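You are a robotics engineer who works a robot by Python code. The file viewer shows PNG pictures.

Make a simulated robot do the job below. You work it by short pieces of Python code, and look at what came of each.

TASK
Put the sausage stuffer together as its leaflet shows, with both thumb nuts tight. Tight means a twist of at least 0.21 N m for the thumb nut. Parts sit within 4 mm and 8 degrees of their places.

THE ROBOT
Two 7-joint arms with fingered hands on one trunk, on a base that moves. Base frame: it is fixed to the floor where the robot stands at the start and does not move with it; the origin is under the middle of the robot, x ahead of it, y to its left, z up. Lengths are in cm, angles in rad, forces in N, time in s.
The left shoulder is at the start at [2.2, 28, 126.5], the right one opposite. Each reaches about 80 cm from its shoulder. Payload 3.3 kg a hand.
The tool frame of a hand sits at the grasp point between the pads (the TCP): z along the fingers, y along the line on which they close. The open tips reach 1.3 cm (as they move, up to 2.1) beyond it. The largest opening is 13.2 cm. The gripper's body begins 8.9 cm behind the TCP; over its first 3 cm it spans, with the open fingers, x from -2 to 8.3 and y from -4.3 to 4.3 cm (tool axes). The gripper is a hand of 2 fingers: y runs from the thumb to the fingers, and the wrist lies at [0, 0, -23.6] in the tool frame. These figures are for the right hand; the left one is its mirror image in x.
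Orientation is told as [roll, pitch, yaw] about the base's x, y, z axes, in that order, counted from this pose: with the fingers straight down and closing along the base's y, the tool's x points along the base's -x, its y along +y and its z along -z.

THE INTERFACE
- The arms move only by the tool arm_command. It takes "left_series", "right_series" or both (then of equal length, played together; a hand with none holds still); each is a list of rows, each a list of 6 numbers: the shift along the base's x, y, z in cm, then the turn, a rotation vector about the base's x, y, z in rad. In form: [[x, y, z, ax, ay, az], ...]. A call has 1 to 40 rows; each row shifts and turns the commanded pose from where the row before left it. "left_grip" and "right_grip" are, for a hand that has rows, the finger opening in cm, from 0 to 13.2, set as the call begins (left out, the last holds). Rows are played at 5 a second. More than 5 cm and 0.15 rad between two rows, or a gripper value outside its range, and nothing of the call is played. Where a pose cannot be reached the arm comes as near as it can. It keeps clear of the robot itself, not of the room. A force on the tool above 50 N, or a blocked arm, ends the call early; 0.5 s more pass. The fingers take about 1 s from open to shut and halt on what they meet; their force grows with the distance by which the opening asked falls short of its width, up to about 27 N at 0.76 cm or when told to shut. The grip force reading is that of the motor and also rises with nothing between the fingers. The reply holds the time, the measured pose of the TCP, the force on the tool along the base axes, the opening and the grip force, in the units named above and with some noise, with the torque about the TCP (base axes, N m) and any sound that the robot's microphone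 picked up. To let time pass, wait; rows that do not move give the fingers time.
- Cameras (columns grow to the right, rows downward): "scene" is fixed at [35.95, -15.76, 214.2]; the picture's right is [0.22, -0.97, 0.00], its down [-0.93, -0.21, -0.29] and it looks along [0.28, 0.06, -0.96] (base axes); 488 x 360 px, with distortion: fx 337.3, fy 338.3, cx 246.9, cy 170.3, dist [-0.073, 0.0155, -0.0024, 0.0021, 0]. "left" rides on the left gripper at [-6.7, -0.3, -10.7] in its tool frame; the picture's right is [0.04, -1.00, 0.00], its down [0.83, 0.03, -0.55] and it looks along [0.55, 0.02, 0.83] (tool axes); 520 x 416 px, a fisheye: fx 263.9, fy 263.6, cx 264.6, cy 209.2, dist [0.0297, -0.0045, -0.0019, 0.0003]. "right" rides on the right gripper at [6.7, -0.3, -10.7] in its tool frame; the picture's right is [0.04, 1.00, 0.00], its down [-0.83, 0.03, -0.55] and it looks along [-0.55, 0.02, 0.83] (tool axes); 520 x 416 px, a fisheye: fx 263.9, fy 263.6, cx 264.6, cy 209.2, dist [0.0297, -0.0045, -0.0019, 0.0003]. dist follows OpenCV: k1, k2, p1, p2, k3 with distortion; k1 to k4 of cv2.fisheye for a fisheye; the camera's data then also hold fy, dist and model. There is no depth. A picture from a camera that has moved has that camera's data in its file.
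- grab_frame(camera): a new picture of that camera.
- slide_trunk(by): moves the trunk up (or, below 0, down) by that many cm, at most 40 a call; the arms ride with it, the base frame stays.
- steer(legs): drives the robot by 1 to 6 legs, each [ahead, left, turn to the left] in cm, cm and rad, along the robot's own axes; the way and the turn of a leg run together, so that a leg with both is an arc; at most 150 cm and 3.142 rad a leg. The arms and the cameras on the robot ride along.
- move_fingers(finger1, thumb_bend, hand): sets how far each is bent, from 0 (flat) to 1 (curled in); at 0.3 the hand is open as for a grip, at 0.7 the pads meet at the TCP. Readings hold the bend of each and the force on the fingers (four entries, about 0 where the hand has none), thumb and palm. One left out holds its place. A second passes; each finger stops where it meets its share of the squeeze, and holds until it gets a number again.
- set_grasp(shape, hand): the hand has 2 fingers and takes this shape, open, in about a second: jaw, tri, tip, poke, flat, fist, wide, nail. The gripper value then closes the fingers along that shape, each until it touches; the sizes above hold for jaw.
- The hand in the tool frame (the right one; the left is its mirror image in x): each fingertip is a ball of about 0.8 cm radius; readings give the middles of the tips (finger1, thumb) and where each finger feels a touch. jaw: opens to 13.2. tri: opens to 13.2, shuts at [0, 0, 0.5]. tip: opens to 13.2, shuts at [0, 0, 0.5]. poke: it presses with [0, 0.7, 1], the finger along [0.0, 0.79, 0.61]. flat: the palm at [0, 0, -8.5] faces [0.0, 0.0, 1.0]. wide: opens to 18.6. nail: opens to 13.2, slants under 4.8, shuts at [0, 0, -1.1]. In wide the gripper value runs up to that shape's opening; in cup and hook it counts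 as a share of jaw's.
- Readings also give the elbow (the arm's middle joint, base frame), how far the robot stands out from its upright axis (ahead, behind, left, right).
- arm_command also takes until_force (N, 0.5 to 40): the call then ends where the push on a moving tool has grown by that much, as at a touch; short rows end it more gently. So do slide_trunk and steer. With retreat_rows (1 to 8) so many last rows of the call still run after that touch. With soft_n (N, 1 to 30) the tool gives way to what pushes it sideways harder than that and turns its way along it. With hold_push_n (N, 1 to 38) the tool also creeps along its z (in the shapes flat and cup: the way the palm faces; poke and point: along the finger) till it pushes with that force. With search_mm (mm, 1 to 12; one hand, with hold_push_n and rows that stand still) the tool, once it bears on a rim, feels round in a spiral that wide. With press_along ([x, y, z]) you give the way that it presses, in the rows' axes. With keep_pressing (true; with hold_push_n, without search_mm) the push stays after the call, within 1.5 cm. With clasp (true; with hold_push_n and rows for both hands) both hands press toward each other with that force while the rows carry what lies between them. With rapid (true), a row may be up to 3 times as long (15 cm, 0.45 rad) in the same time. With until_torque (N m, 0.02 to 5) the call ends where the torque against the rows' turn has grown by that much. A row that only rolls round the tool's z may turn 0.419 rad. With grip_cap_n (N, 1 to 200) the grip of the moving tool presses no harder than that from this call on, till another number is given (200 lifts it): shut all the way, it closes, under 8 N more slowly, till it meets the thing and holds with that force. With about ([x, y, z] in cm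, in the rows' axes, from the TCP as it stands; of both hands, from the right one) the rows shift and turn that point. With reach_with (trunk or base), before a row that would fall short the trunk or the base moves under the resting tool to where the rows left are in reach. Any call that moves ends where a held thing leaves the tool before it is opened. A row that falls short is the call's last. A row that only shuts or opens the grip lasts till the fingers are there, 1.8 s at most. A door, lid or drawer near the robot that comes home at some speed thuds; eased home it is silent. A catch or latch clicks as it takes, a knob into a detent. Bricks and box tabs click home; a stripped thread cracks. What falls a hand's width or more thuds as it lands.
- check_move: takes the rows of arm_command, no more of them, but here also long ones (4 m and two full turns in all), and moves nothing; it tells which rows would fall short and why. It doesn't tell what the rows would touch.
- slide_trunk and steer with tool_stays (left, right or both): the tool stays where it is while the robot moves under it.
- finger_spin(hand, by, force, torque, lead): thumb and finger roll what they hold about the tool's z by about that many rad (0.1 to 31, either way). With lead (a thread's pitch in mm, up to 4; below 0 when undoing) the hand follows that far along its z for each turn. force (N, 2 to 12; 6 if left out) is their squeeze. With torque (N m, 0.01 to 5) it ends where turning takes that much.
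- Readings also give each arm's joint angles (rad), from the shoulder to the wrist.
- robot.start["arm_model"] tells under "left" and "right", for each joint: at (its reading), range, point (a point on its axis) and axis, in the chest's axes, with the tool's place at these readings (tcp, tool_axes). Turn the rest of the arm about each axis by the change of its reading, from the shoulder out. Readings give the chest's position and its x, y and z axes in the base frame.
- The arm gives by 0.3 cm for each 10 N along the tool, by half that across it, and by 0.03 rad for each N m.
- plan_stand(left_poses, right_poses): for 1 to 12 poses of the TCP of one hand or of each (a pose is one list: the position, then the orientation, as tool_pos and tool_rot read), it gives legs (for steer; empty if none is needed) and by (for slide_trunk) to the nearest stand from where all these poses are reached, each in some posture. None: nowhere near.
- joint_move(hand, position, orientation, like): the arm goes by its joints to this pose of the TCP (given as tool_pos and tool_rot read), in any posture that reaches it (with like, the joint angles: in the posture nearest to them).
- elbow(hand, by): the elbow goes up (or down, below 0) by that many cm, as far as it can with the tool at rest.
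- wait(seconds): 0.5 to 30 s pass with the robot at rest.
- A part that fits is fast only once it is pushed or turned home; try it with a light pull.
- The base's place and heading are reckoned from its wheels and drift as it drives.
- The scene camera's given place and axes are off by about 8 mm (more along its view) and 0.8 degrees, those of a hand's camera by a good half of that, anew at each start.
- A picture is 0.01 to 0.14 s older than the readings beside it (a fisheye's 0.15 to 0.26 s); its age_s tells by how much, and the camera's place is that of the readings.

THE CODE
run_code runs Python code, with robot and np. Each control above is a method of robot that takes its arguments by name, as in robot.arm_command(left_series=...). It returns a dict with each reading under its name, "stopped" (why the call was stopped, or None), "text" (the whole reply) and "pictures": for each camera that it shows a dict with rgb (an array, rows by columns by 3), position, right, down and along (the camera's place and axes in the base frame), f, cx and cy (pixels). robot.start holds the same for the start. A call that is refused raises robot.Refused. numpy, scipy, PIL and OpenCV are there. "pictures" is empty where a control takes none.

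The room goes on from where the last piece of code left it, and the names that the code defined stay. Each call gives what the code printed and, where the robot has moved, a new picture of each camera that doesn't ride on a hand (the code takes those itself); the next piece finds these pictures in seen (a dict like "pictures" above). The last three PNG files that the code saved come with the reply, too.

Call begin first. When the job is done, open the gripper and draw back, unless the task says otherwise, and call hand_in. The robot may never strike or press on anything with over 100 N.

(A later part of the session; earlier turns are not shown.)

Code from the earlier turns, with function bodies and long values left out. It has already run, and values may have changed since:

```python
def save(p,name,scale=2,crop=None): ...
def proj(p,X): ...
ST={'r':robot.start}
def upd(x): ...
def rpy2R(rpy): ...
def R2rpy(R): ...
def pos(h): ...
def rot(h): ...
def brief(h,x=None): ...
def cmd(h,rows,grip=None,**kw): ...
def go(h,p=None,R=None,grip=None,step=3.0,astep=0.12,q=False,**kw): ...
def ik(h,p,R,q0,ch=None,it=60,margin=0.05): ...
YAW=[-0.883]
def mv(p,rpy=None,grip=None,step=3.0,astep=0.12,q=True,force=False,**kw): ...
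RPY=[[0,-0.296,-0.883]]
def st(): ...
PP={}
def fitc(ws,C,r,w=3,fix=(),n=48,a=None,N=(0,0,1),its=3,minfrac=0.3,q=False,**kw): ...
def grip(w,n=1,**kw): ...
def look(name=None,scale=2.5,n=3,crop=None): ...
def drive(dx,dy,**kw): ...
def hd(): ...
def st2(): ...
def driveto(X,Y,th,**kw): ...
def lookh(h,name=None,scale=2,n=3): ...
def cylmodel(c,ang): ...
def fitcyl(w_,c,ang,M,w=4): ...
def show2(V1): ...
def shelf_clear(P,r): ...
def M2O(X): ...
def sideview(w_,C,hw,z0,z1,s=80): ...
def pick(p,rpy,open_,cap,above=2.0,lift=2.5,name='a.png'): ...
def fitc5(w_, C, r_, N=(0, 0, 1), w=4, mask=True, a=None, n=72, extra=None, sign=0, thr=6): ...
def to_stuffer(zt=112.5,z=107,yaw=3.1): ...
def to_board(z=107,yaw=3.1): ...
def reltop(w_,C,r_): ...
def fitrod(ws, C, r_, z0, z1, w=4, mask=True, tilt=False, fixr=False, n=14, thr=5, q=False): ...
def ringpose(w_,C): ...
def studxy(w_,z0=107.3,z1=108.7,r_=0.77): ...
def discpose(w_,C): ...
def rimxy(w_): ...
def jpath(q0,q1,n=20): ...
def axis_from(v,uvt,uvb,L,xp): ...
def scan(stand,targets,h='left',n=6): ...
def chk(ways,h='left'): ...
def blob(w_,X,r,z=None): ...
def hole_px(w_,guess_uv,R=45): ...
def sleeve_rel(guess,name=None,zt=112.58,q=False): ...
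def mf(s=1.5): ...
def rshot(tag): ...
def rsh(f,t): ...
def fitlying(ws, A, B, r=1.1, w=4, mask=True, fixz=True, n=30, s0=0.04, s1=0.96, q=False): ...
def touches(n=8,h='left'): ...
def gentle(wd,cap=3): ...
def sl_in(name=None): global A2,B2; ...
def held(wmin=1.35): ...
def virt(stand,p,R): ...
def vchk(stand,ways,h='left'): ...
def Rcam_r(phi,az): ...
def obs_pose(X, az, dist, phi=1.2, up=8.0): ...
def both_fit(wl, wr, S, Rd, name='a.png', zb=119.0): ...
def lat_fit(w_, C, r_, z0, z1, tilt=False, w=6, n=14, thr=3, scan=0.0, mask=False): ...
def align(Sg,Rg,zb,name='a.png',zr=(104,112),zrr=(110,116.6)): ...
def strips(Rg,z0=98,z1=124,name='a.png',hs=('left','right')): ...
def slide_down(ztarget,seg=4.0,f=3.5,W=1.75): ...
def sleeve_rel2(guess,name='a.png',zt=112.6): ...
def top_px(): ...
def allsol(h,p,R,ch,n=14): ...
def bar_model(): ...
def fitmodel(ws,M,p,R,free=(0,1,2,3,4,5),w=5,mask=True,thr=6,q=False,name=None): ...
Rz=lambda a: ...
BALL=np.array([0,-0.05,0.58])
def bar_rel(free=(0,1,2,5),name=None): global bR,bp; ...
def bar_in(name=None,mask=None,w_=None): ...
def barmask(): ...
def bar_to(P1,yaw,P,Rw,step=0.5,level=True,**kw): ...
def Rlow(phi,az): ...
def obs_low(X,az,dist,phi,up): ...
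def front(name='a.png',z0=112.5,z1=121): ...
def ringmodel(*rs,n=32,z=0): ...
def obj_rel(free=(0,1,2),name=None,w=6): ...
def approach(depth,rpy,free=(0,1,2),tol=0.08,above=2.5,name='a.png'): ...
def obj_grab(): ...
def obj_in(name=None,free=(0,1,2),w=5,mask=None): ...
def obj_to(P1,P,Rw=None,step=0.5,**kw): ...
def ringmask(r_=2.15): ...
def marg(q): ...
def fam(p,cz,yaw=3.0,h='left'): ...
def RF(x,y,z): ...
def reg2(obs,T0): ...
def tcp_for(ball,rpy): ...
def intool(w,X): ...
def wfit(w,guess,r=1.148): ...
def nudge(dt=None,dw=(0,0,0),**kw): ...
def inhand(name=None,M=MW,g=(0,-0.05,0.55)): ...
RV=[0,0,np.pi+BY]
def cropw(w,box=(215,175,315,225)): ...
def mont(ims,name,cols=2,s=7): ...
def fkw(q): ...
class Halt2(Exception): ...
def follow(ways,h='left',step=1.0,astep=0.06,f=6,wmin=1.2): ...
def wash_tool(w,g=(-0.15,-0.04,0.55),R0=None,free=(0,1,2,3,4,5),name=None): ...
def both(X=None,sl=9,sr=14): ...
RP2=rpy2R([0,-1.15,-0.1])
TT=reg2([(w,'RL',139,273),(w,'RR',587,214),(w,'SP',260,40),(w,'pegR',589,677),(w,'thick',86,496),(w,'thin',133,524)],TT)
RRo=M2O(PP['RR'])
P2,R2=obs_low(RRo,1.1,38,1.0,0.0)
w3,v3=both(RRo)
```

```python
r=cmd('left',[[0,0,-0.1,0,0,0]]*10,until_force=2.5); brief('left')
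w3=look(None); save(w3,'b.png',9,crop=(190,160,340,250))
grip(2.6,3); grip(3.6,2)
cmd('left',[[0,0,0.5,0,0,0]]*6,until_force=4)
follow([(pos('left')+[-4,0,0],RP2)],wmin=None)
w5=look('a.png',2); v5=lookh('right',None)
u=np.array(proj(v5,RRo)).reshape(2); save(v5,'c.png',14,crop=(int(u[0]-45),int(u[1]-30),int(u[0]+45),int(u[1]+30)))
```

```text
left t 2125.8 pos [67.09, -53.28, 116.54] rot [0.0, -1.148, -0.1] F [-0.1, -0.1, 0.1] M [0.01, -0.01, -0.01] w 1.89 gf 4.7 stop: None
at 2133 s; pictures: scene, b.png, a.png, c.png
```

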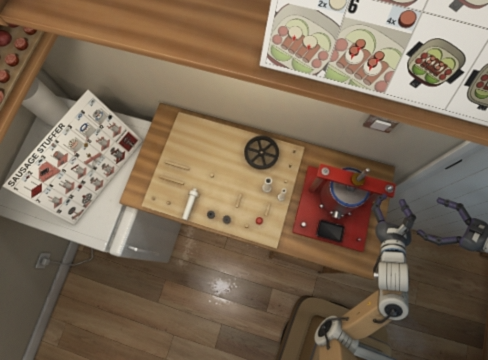

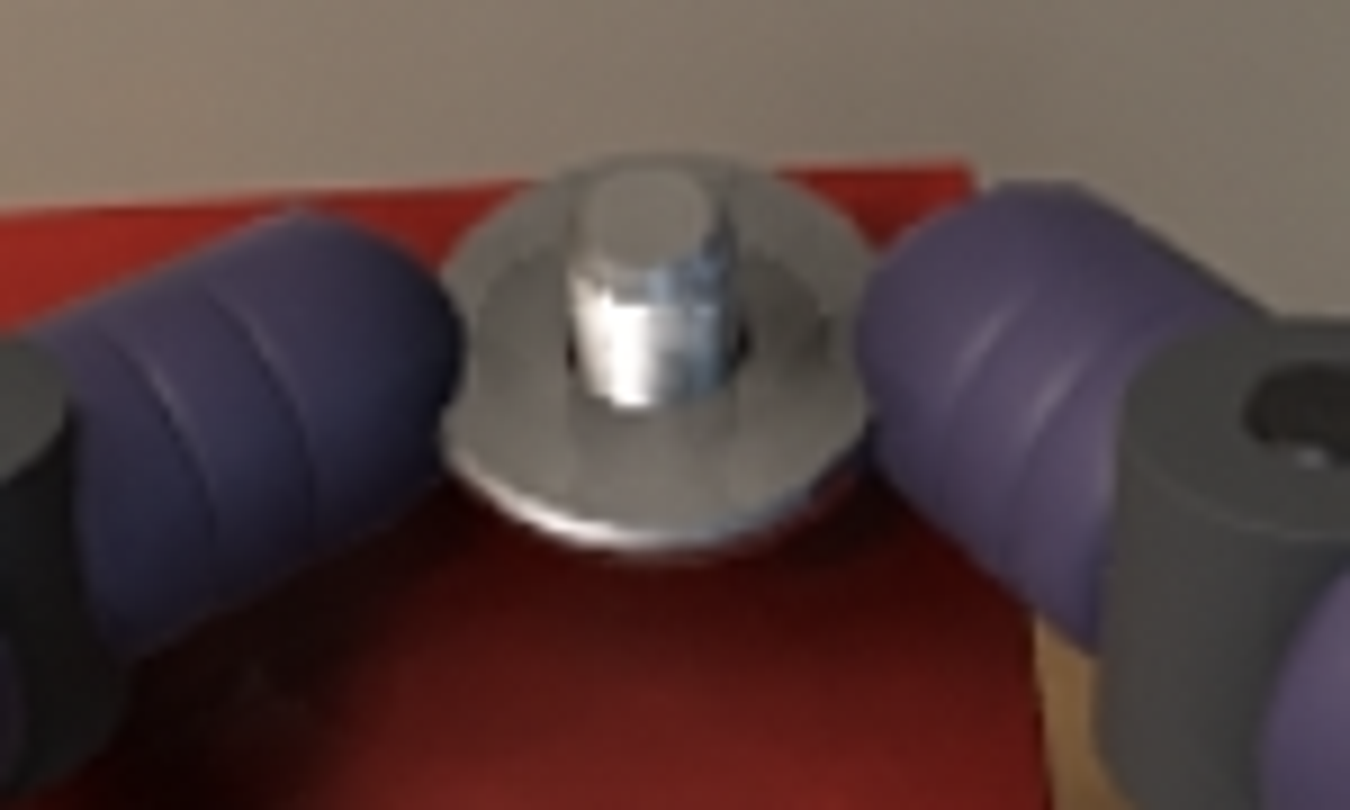

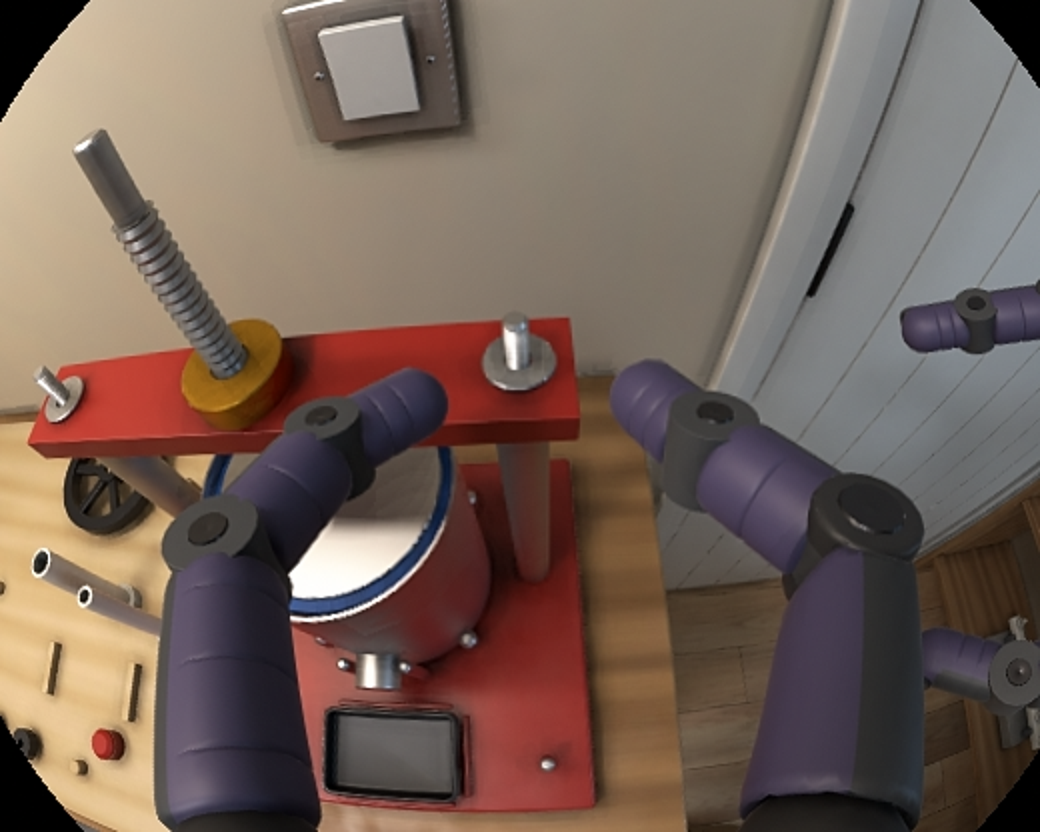

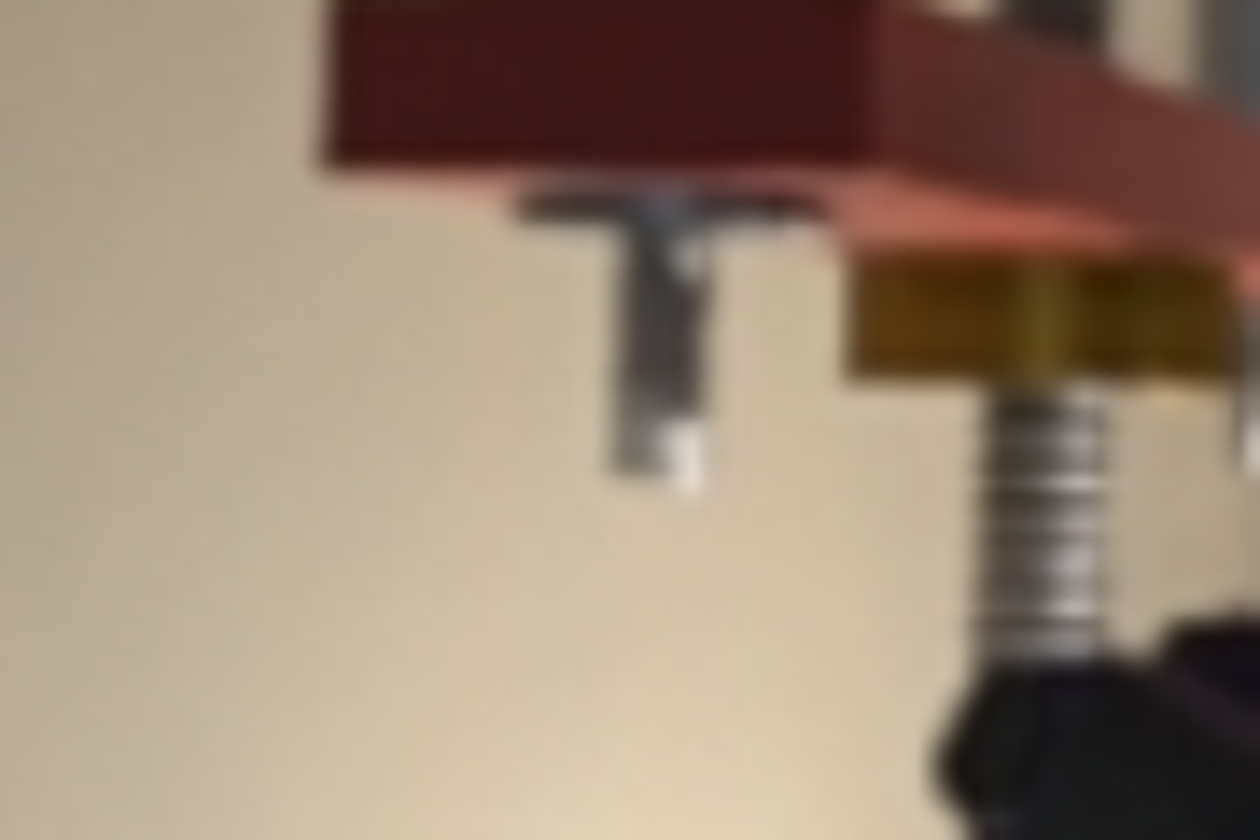

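```python
go('right',P2,R2); go('right',RF(45,-18,112),rpy2R([0,-0.9,0.65]))
follow([(RF(46,24,118),RP2)],wmin=None,step=2.5)
q0=np.array(ST['r']['left_joint angles']); print(q0)
pv=RF(40,24,112); Rv=rpy2R([0,0,np.pi])
qv,e,_=ik('left',pv,Rv,np.array([1.9,0.36,-2.0,1.63,-1.22,0.28,1.6])); print(qv,e)
print(np.round(jpath(q0,qv,10),0))
chk([(RF(44,24,112),rpy2R([0,-0.5,-0.1])),(pv,rpy2R([0,0,0.]))])
```

```text
right t 2134.5 pos [55.9, -76.21, 117.25] rot [-0.016, -1.002, 1.116] F [-0.2, 0.6, -0.1] M [0.0, -0.04, 0.05] w 10.03 gf 0.1 stop: None
right t 2136.7 pos [43.66, -94.08, 111.86] rot [0.006, -0.905, 0.648] F [0.0, 0.5, -0.2] M [0.02, -0.01, 0.0] w 10.03 gf 0.1 stop: None
[ 0.269 -0.124 -0.466  2.307  1.468 -1.075  0.374]
[ 1.958  0.489 -2.043  1.754 -1.231  0.282  1.404] 0.0001668811591520199
[[ 54. -53. 119.   1.  -0.  -0.  18. -48. 112.]
 [ 58. -59. 133.   1.  -0.  -0.  23. -47. 114.]
 [ 55. -68. 145.   1.  -0.   0.  28. -46. 117.]
 [ 47. -78. 151.   1.  -1.   1.  32. -45. 121.]
 [ 37. -87. 149.   0.  -1.   0.  35. -44. 125.]
 [ 32. -92. 139.  -0.  -1.   0.  37. -43. 129.]
 [ 31. -90. 126.  -0.  -1.  -0.  38. -41. 134.]
 [ 36. -81. 116.  -0.  -1.  -1.  39. -39. 139.]
 [ 42. -67. 111.  -0.  -0.  -1.  38. -37. 144.]
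 [ 46. -52. 112.   0.   0.  -1.  36. -35. 148.]]
left hand would fall short: row 1, 2 (row 1: the arm would meet the robot's body; short by 8.1 cm and 0.646 rad; another posture of the arm reaches the last pose; with reach_with the robot looks for a place from which the rows are in reach)
at 2141 s; pictures: scene
```

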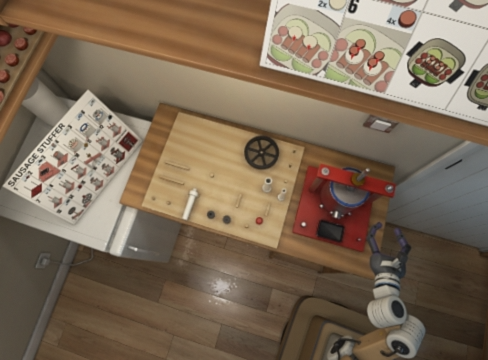

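```python
drive(-16,0)
pv=RF(40,24,114)
try:
    r=robot.joint_move(hand='left',position=[float(x) for x in pv],orientation=[0,0,3.0],like=[1.96,0.49,-2.04,1.75,-1.23,0.28,1.3]); upd(r); print(r['stopped'])
except robot.Refused as ex: print('refused',ex)
st2()
```

```text
drive None [-13.48, -68.68, -0.17]
None
left t 2148.0 pos [29.99, -51.84, 114.08] rot [-0.001, 0.0, 3.001] F [-0.5, -0.2, 0.3] M [0.02, 0.03, -0.01] w 3.55 gf 0.1 stop: None
left q [2.025, 0.489, -2.046, 1.763, -1.25, 0.339, 1.265] elbow [19.47, -34.3, 149.75] chest [-13.28, -68.81, 138.82]
right t 2148.0 pos [27.56, -93.89, 111.89] rot [0.009, -0.9, 0.641] F [0.2, -0.4, 0.1] M [-0.03, 0.01, -0.03] w 10.03 gf 0.0 stop: None
right q [0.677, 0.929, -0.695, 2.094, -0.929, -0.368, -0.192] elbow [-7.07, -120.78, 125.47] chest [-13.28, -68.81, 138.82]
at 2148 s; pictures: scene
```

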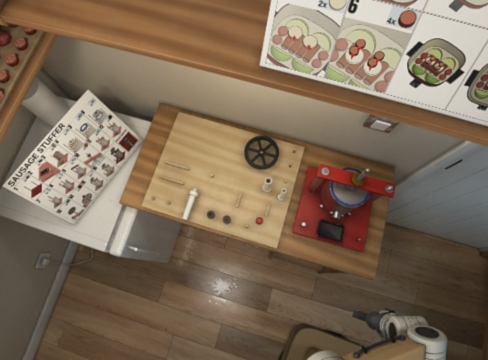

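```python
driveto(8,-23,-0.42)
e=R2rpy(rot('left')); YAW[0]=e[2]%(2*np.pi); RPY[0]=[e[0],e[1],YAW[0]]
mv([55,-8,106],RV,until_force=8)
w=look('a.png',2)
mv([52,-4,99],RV,until_force=8,grip=4.2)
wb=look('b.png',2); st2()
```

```text
drive None [8.27, -21.41, -0.413]
left t 2162.3 pos [52.0, -4.03, 98.83] rot [0.003, 0.0, 3.047] F [-0.2, 0.2, -0.3] M [0.0, -0.02, 0.02] w 4.1 gf 0.0 stop: None
left q [1.705, 0.834, -2.178, 1.953, -1.058, -0.099, 1.384] elbow [48.99, 13.62, 139.62] chest [8.77, -21.46, 138.33]
right t 2162.3 pos [42.07, -55.68, 111.9] rot [0.009, -0.901, 0.396] F [0.6, -0.1, 0.0] M [-0.01, 0.02, 0.03] w 10.03 gf 0.0 stop: None
right q [0.695, 0.93, -0.693, 2.103, -0.948, -0.365, -0.169] elbow [2.31, -73.87, 125.29] chest [8.77, -21.46, 138.33]
at 2162 s; pictures: scene, a.png, b.png
```

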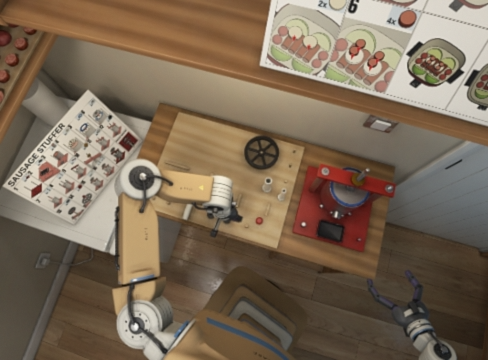

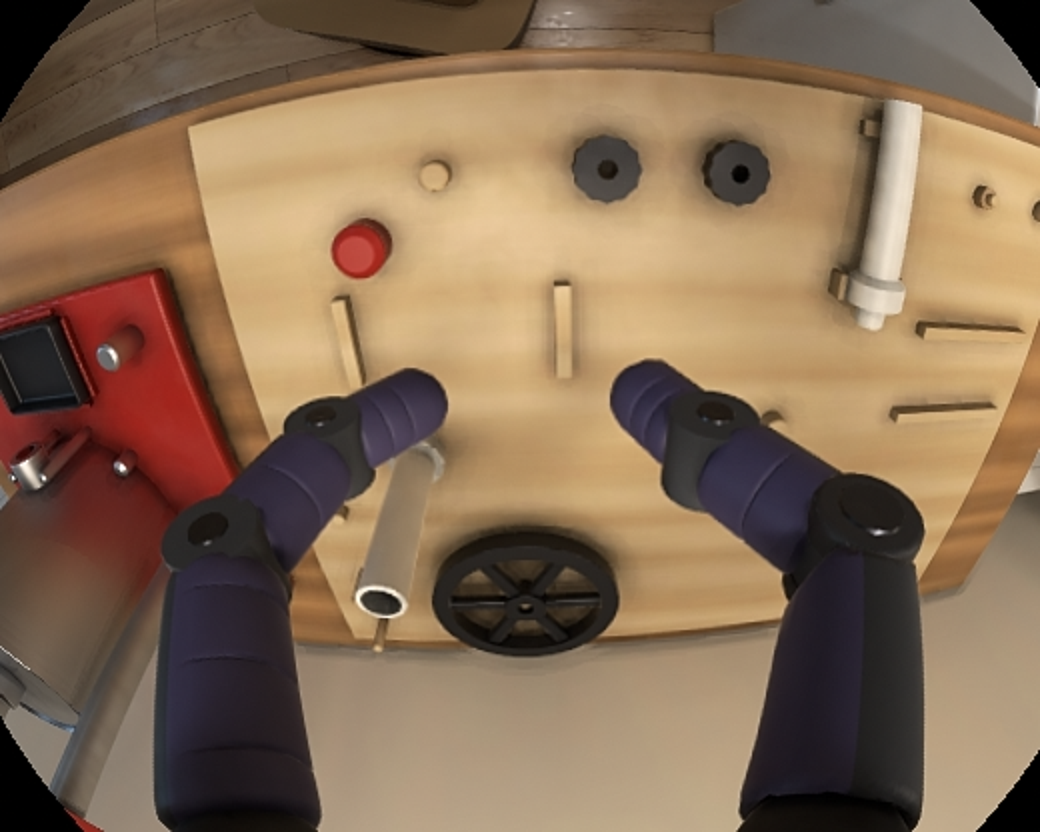

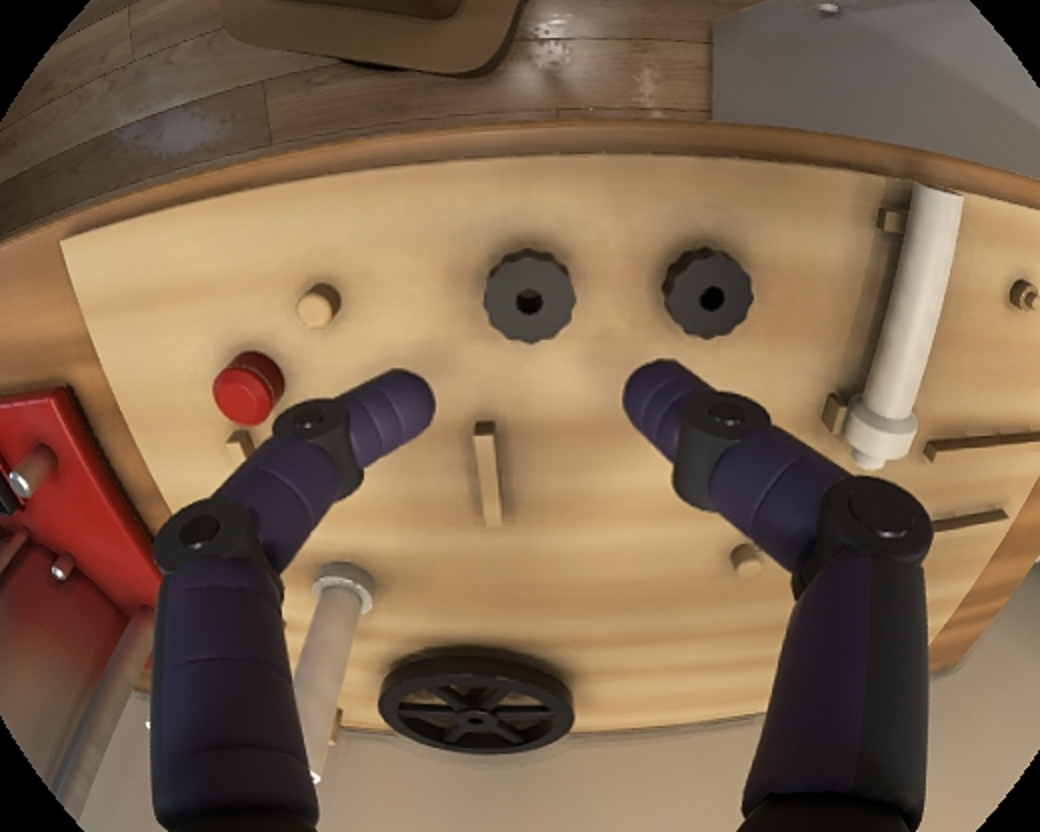

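```python
TT=reg2([(w,'n2',608,170),(w,'n1',740,174),(w,'thick',381,601),(w,'pegL',107,356),(wb,'n2',529,301),(wb,'n1',712,298),(wb,'pegL',18,484)],TT)
N2=M2O(PP['n2']); N1=M2O(PP['n1']); print(N2,N1)
c=fitc([w,wb],N2,0.41,w=2); c=fitc([w,wb],N2,1.45,w=3)
save(wb,'a.png',9,crop=(230,110,390,185))
save(w,'b.png',12,crop=(280,60,395,110))
```

```text
T [-1.549 -0.273 -0.015 -0.1  ] res [-0.7  0.5 -0.5 -0.3  2.8  1.7 -0.7 -0.7  0.6  0.7 -0.2 -0.7 -0.1 -0.7]
[52.014 -3.988 92.179] [52.462  2.002 92.183]
[51.893 -4.003 92.426  0.423] views 2 pts 96 mad 0.19
[51.894 -4.012 92.349  1.466] views 2 pts 92 mad 0.32
at 2162 s; pictures: a.png, b.png
```

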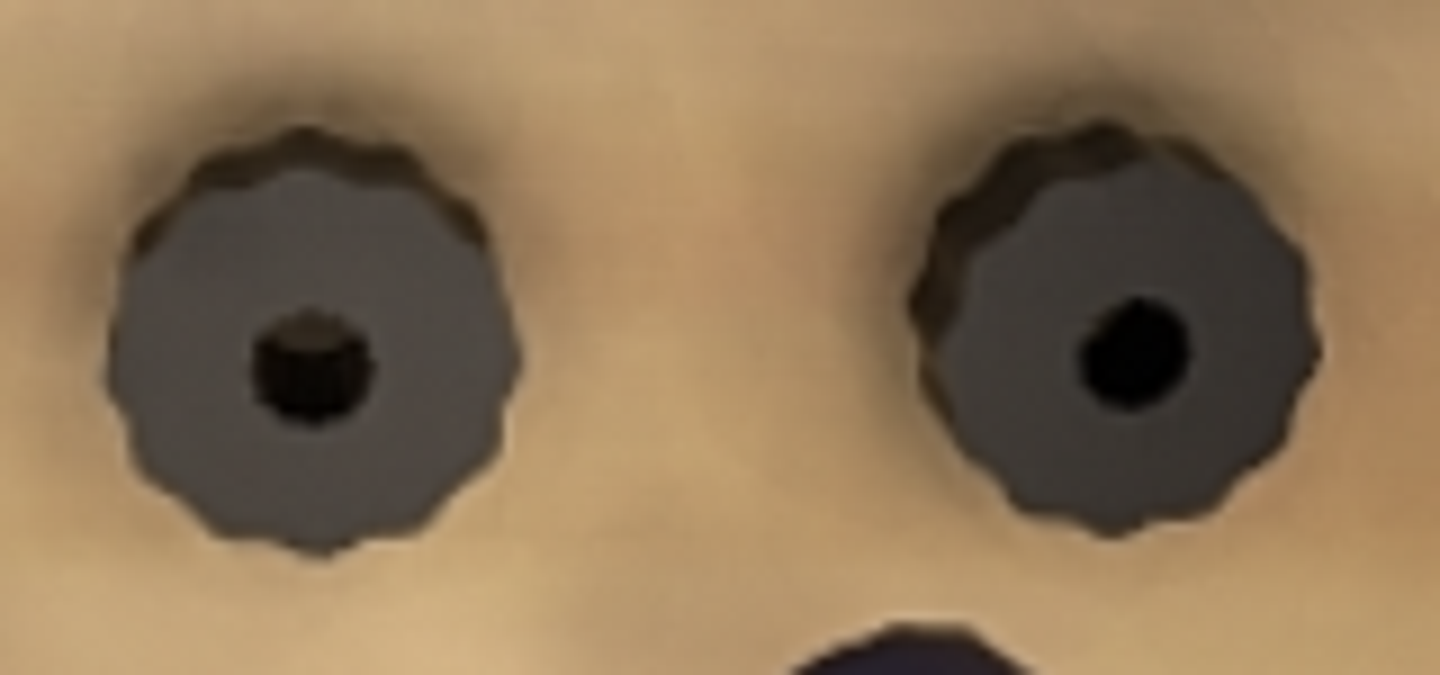

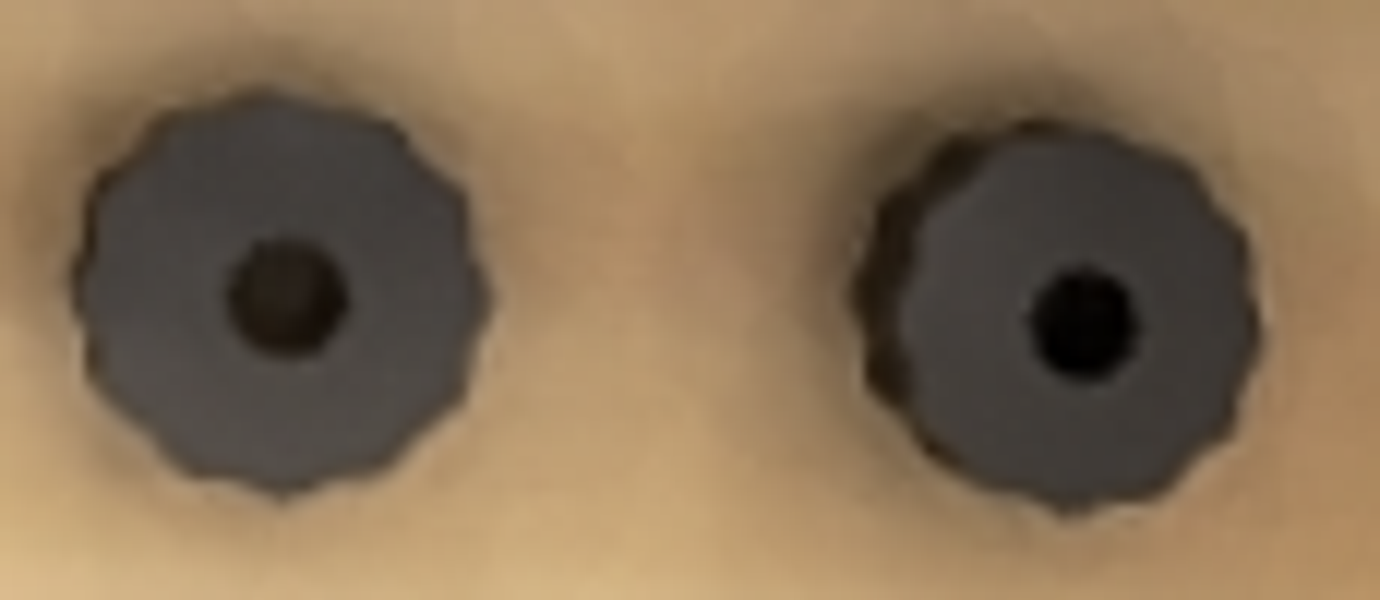

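```python
upd(robot.set_grasp(shape='tip',hand='left'))
grip(4.0,3,grip_cap_n=6)
print(ST['r']['left_fingertips'],ST['r']['left_bend'])
BYn=np.arctan2(*(N1-N2)[[1,0]])-np.pi/2; print(BYn)
RN=[0,0,np.pi+BYn-0.262]
N2=np.array([51.89,-4.01,92.36])
def nutmodel(n=96):
    a=np.linspace(0,2*np.pi,n,endpoint=False)
    return a
mv(tcp_for(N2+[0,0,1.5],RN),RN,until_force=4)
wc=look('a.png',2)
c=fitc([w,wb,wc],N2,0.42,w=2); c1=fitc([wc],N2,0.42,w=2,fix=(2,3))
print(c1[:3]-(wc['tp']+wc['tR']@np.array(BALL)))
```

```text
[[-0.02, 2.79, 0.43], [-0.02, -2.9, 0.43]] [0.58, 0.57]
-0.07465396997850582
[51.921 -3.98  92.343  0.423] views 3 pts 144 mad 0.17
[51.914 -3.969 92.36   0.42 ] views 1 pts 48 mad 0.1
[ 0.108  0.043 -1.56 ]
at 2168 s; pictures: scene, a.png
```

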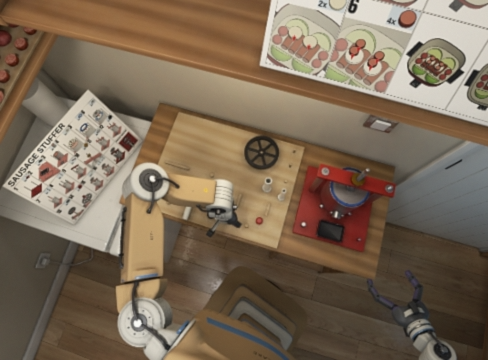

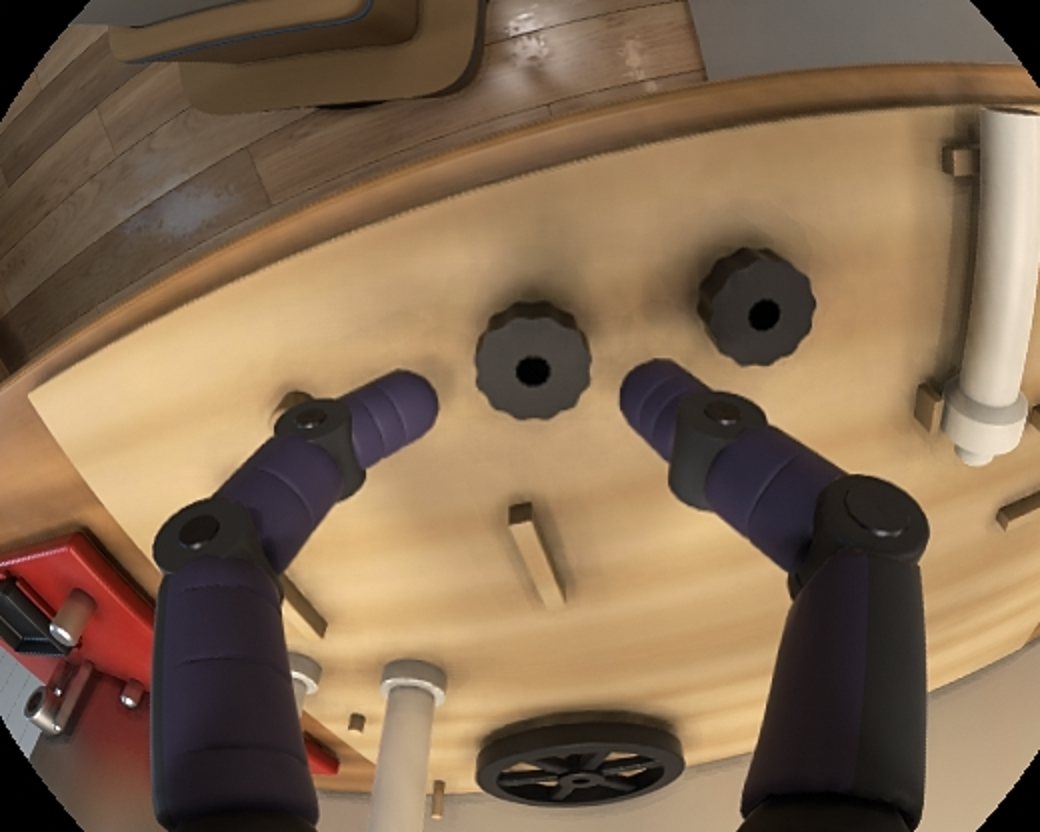

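```python
def nutrel(w,g,zf=None):
    G=np.array(g,float)
    c=fitc([w],G,0.42,w=2,fix=(2,3),q=True)
    rel=c[:3]-(w['tp']+w['tR']@np.array(BALL)); print('nut top',c[:3].round(2),'rel ball',rel.round(2),'tool',(w['tR'].T@rel).round(2)); return c[:3],rel
N2=np.array([51.915,-3.975,92.35])
cmd('left',[[0.11/4,0.04/4,-2.08/4,0,0,0]]*4+[[0]*6],until_force=2.5); brief('left')
wd=look(None); c,rel=nutrel(wd,N2)
if np.abs(rel[:2]).max()>0.06:
    nudge(None,[rel[0],rel[1],0]); wd=look(None); c,rel=nutrel(wd,N2)
save(wd,'a.png',9,crop=(190,155,340,250))
```

```text
left t 2169.7 pos [51.98, -3.94, 92.42] rot [-0.001, -0.001, 2.812] F [0.0, 0.3, -0.5] M [-0.01, 0.03, -0.05] w 3.98 gf 0.0 stop: None
nut top [51.88 -3.97 92.35] rel ball [-0.12 -0.06  0.5 ] tool [-0.09  0.09 -0.5 ]
nut top [51.92 -4.03 92.35] rel ball [ 0.08 -0.    0.46] tool [ 0.08 -0.02 -0.46]
at 2172 s; pictures: scene, a.png
```

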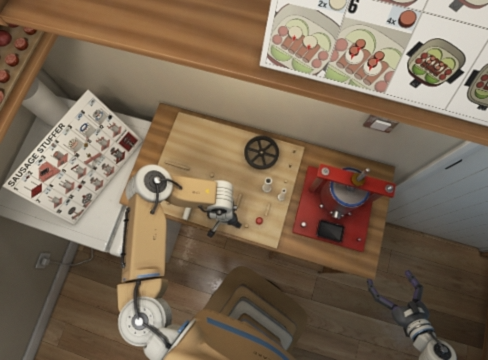

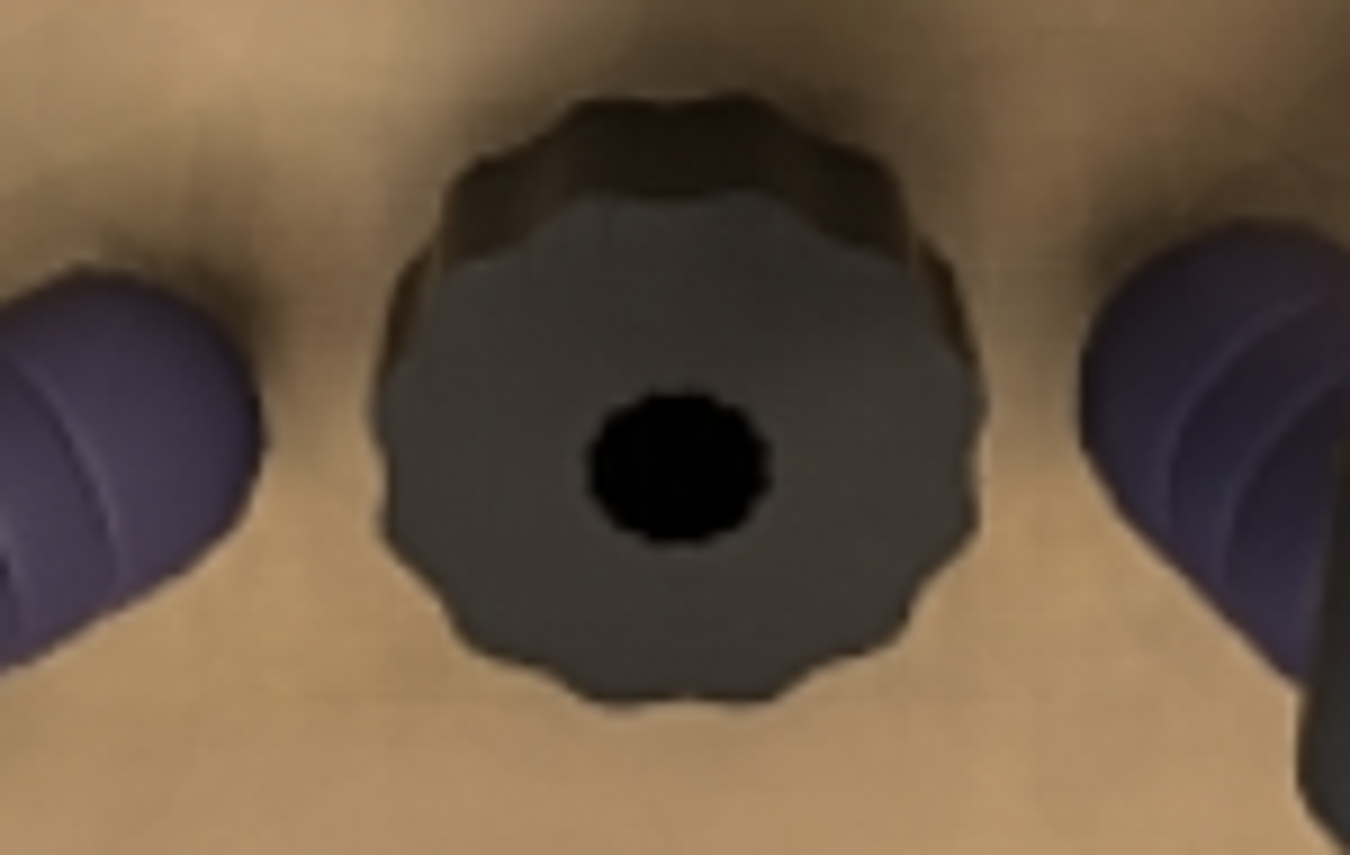

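```python
nudge(None,[0.05,0,-0.08],until_force=2.5)
wd=look(None); c,rel=nutrel(wd,N2)
gentle(2.85); touches(5)
L=[cropw(look(None),(205,160,325,240))]
grip(0,3,grip_cap_n=7); touches(3)
we=look(None); nutrel(we,N2); L.append(cropw(we,(205,160,325,240)))
mont(L,'a.png',s=6)
```

```text
nut top [51.94 -3.95 92.35] rel ball [0.06 0.06 0.64] tool [ 0.04 -0.08 -0.64]
touch [[-0.03, 1.38, 0.5], [0.01, -1.55, 0.39]] tips [[-0.05, 2.04, 0.52], [0.03, -2.2, 0.38]] w 2.81 ff 2.1 2.1 F [0.05, -0.22, 0.46]
touch [[0.03, 1.41, 0.48], [-0.02, -1.51, 0.45]] tips [[-0.05, 2.04, 0.52], [-0.03, -2.15, 0.39]] w 2.66 ff 5.7 5.7 F [0.01, -0.03, 0.36]
nut top [51.92 -4.03 92.35] rel ball [ 0.04 -0.01  0.63] tool [ 0.04 -0.01 -0.63]
at 2183 s; pictures: scene, a.png
```

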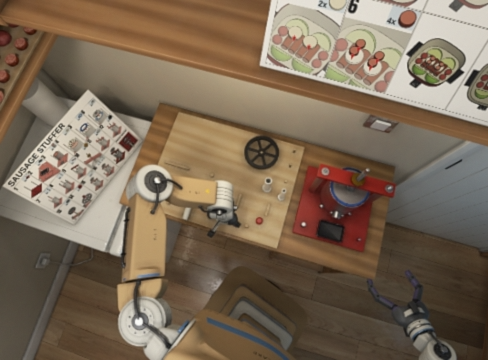

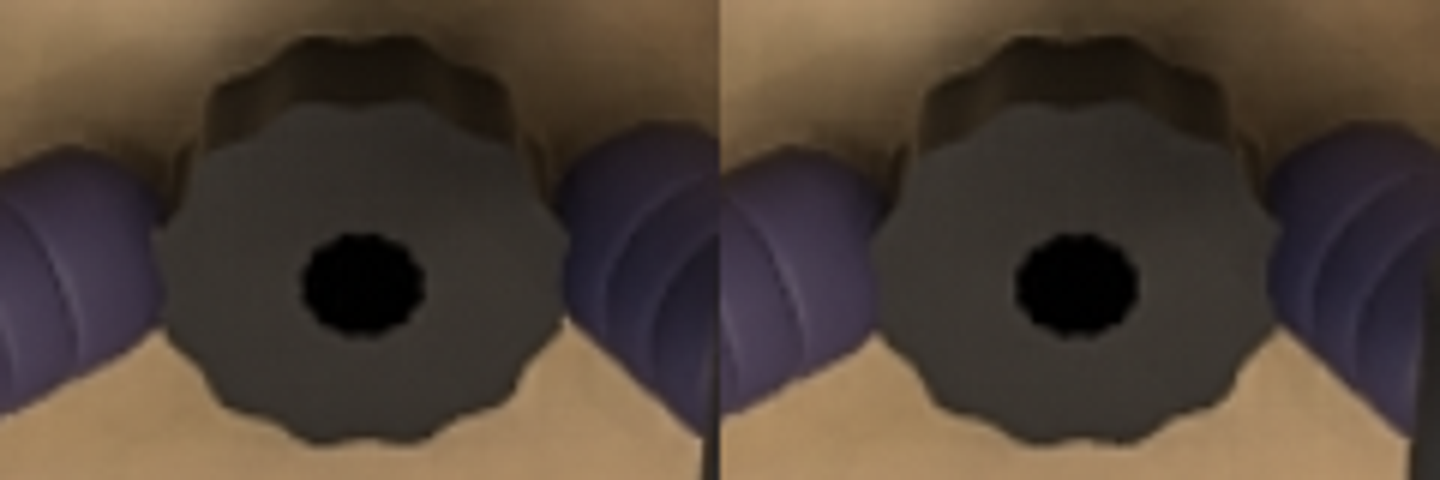

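```python
NB=(205,160,325,240); L=[]
cmd('left',[[0,0,0.25,0,0,0]]*7,until_force=4); L.append(cropw(look(None),NB)); touches(2)
upd(robot.wait(seconds=25)); L.append(cropw(look(None),NB)); touches(2)
for i in range(2):
    cmd('left',[[0,-0.3,0.3,0,0,-0.07]]*5,until_force=6); cmd('left',[[0,0.3,-0.3,0,0,0.07]]*5,until_force=6)
L.append(cropw(look(None),NB)); touches(2)
upd(robot.wait(seconds=15)); L.append(cropw(look(None),NB)); touches(2)
mont(L,'a.png',s=6)
```

```text
touch [[-0.02, 1.41, 0.51], [-0.03, -1.5, 0.4]] tips [[-0.05, 2.04, 0.52], [-0.03, -2.15, 0.39]] w 2.66 ff 5.6 5.8 F [-0.03, 0.17, 0.04]
touch [[0.0, 1.42, 0.5], [-0.01, -1.47, 0.48]] tips [[-0.02, 1.9, 0.47], [-0.05, -2.18, 0.51]] w 2.57 ff 5.4 5.5 F [0.09, -0.15, -0.09]
touch [[-0.04, 1.4, 0.47], [0.02, -1.48, 0.52]] tips [[-0.02, 1.9, 0.47], [-0.05, -2.18, 0.51]] w 2.57 ff 5.5 5.5 F [-0.04, 0.0, -0.11]
touch [[-0.03, 1.42, 0.46], [0.01, -1.52, 0.4]] tips [[-0.02, 1.9, 0.47], [0.04, -2.11, 0.46]] w 2.7 ff 6.0 6.1 F [-0.29, -0.02, -0.07]
at 2237 s; pictures: scene, a.png
```

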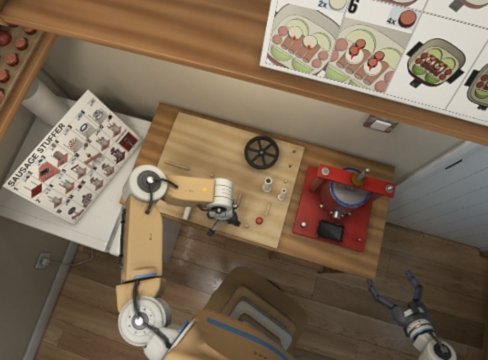

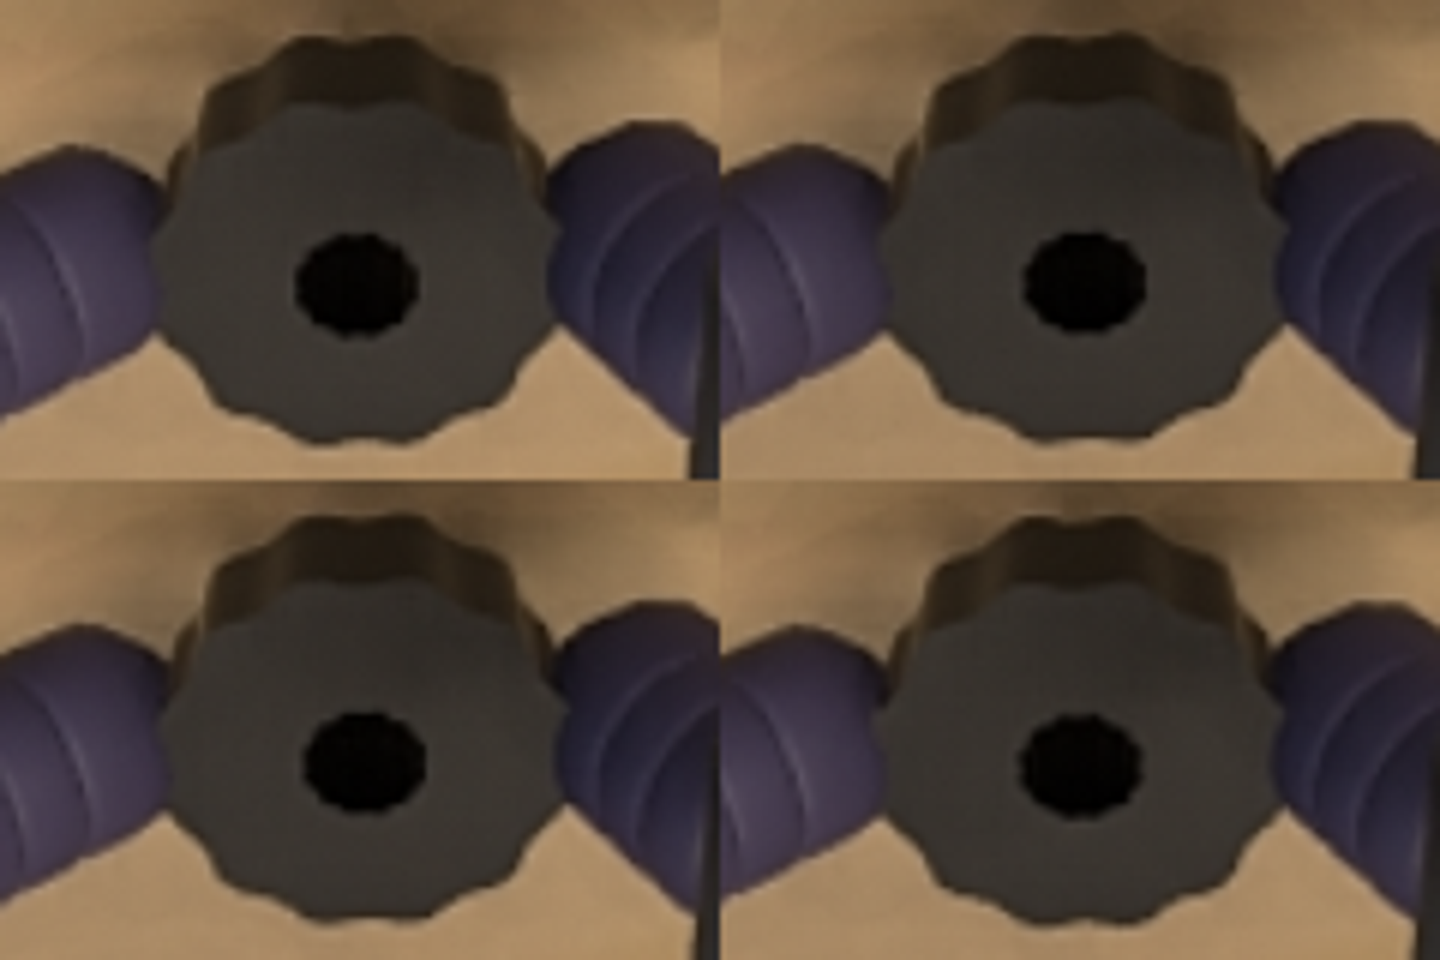

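```python
def ck(wmin=2.2):
    if ST['r']['left_width']<wmin or (ST['r']['stopped']): brief('left'); raise Halt2(str(ST['r']['stopped']))
L=[]
mv([54,-5,98],step=0.8,until_force=6); ck()
mv(RF(40,31,105),step=1.0,until_force=6); ck(); L.append(cropw(look(None),NB))
upd(robot.slide_trunk(by=2.5,until_force=10)); ck()
driveto(9.3,-27.5,-0.80,until_force=10); ck()
w=look('b.png',2); L.append(cropw(w,NB)); mont(L,'a.png',s=6); st2()
```

```text
drive None [9.6, -26.99, -0.784]
left t 2251.8 pos [59.58, -33.78, 107.57] rot [0.002, 0.002, 2.43] F [-0.1, 0.3, -0.6] M [0.03, 0.0, 0.0] w 2.7 gf 6.7 stop: None
left q [1.578, 0.721, -1.679, 1.66, -1.463, -0.007, 1.012] elbow [59.68, -13.58, 140.48] chest [9.63, -27.63, 140.58]
right t 2251.8 pos [28.4, -71.64, 114.35] rot [0.008, -0.9, 0.026] F [-0.1, -0.6, 0.8] M [-0.02, 0.0, -0.01] w 10.03 gf 0.0 stop: None
right q [0.674, 0.916, -0.649, 2.107, -0.979, -0.368, -0.169] elbow [-14.87, -73.83, 127.15] chest [9.63, -27.63, 140.58]
at 2252 s; pictures: scene, b.png, a.png
```

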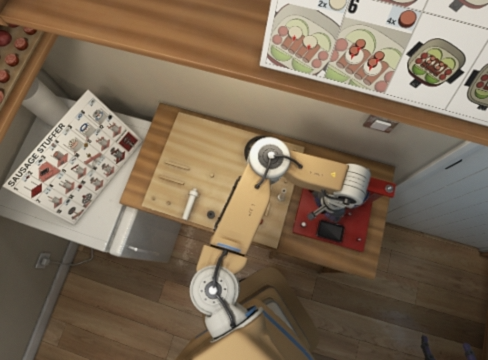

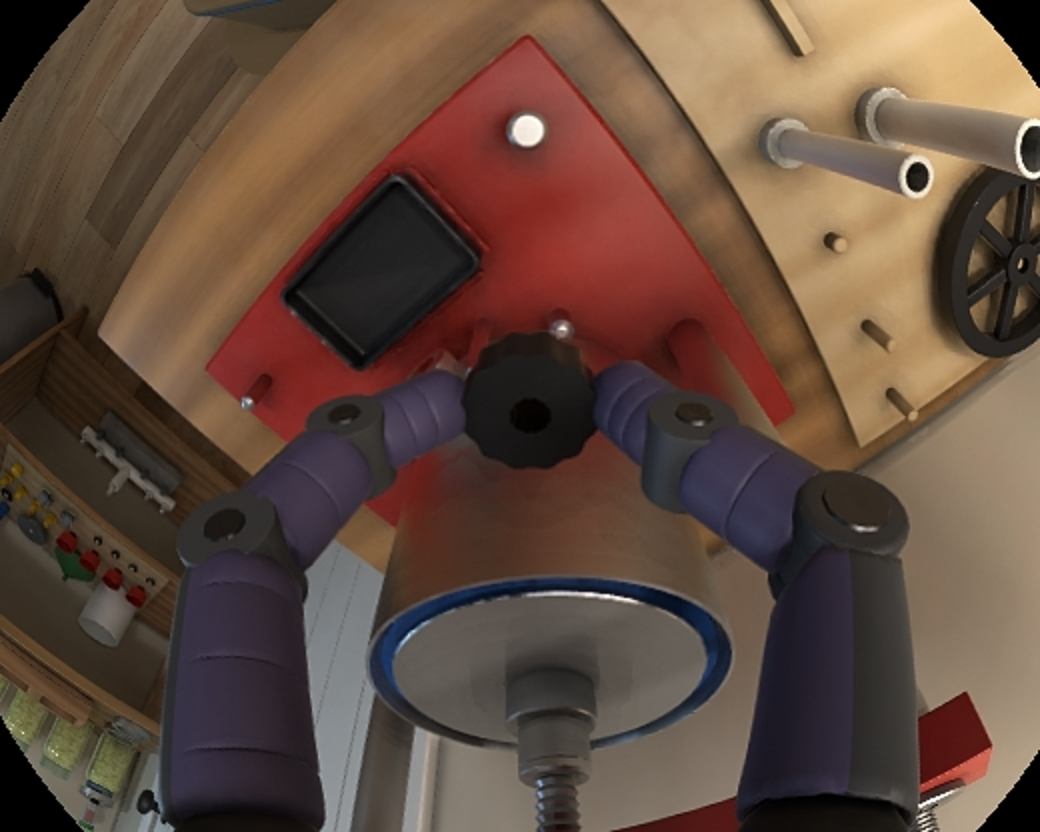

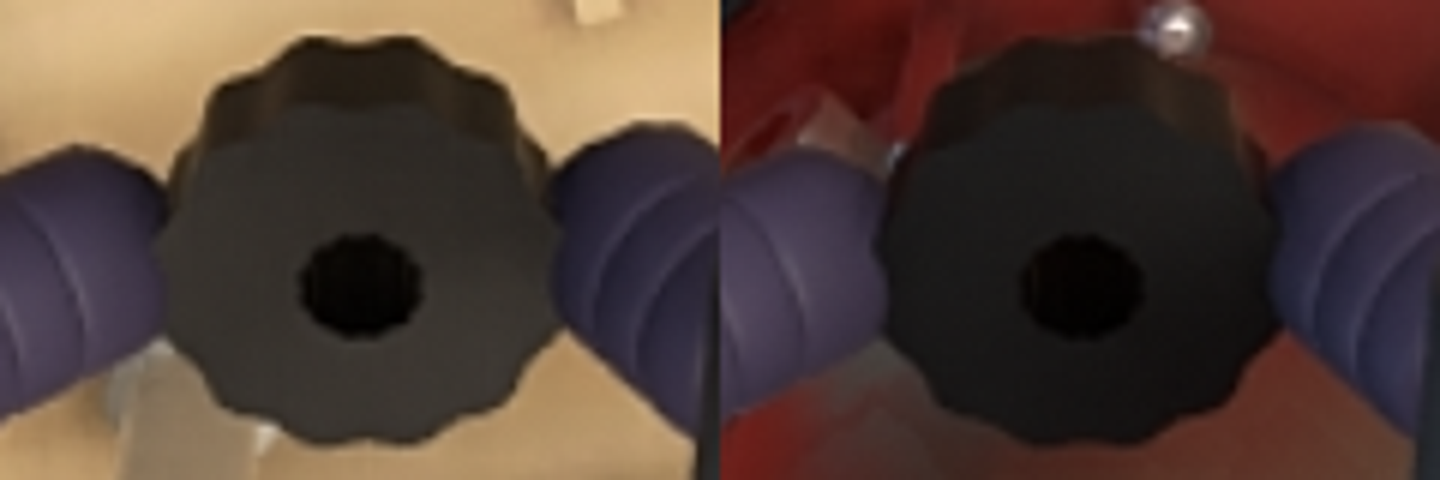

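```python
TT=reg2([(w,'pegL',527,131),(w,'pegR',248,403),(w,'thin',915,177),(w,'thick',1036,147)],TT)
RL=M2O(PP['RL']); print(RL)
e=R2rpy(rot('left')); YAW[0]=e[2]%(2*np.pi); RPY[0]=[e[0],e[1],YAW[0]]
RW=[0,0,2.75]
chk([([61.5,-30,110],rpy2R(RW)),([62.5,-30,119.8],rpy2R(RW)),(RL+[0,0,2.6],rpy2R(RW)),(RL+[0,0,0],rpy2R(RW))])
mv([61.5,-30.5,110],RW,step=0.8,astep=0.06,until_force=6); ck()
mv([62.8,-30.5,119.8],RW,step=0.8,until_force=6); ck()
w1=look('a.png',2); st()
```

```text
T [-1.875  0.478  0.013 -0.08 ] res [-2.4 -2.   1.2  0.   1.6  1.  -1.  -0.1]
[ 68.933 -30.877 117.121]
every row is in reach
left t 2259.9 pos [62.76, -30.67, 119.77] rot [-0.003, 0.002, 2.749] F [-1.0, 0.2, 0.5] M [0.03, -0.03, -0.01] w 2.7 gf 7.1 stop: None
left q [2.211, 0.721, -2.204, 1.712, -1.328, 0.429, 1.286] elbow [57.0, -10.64, 153.29] chest [9.78, -27.57, 140.57]
shelf 1.4
at 2260 s; pictures: scene, a.png
```

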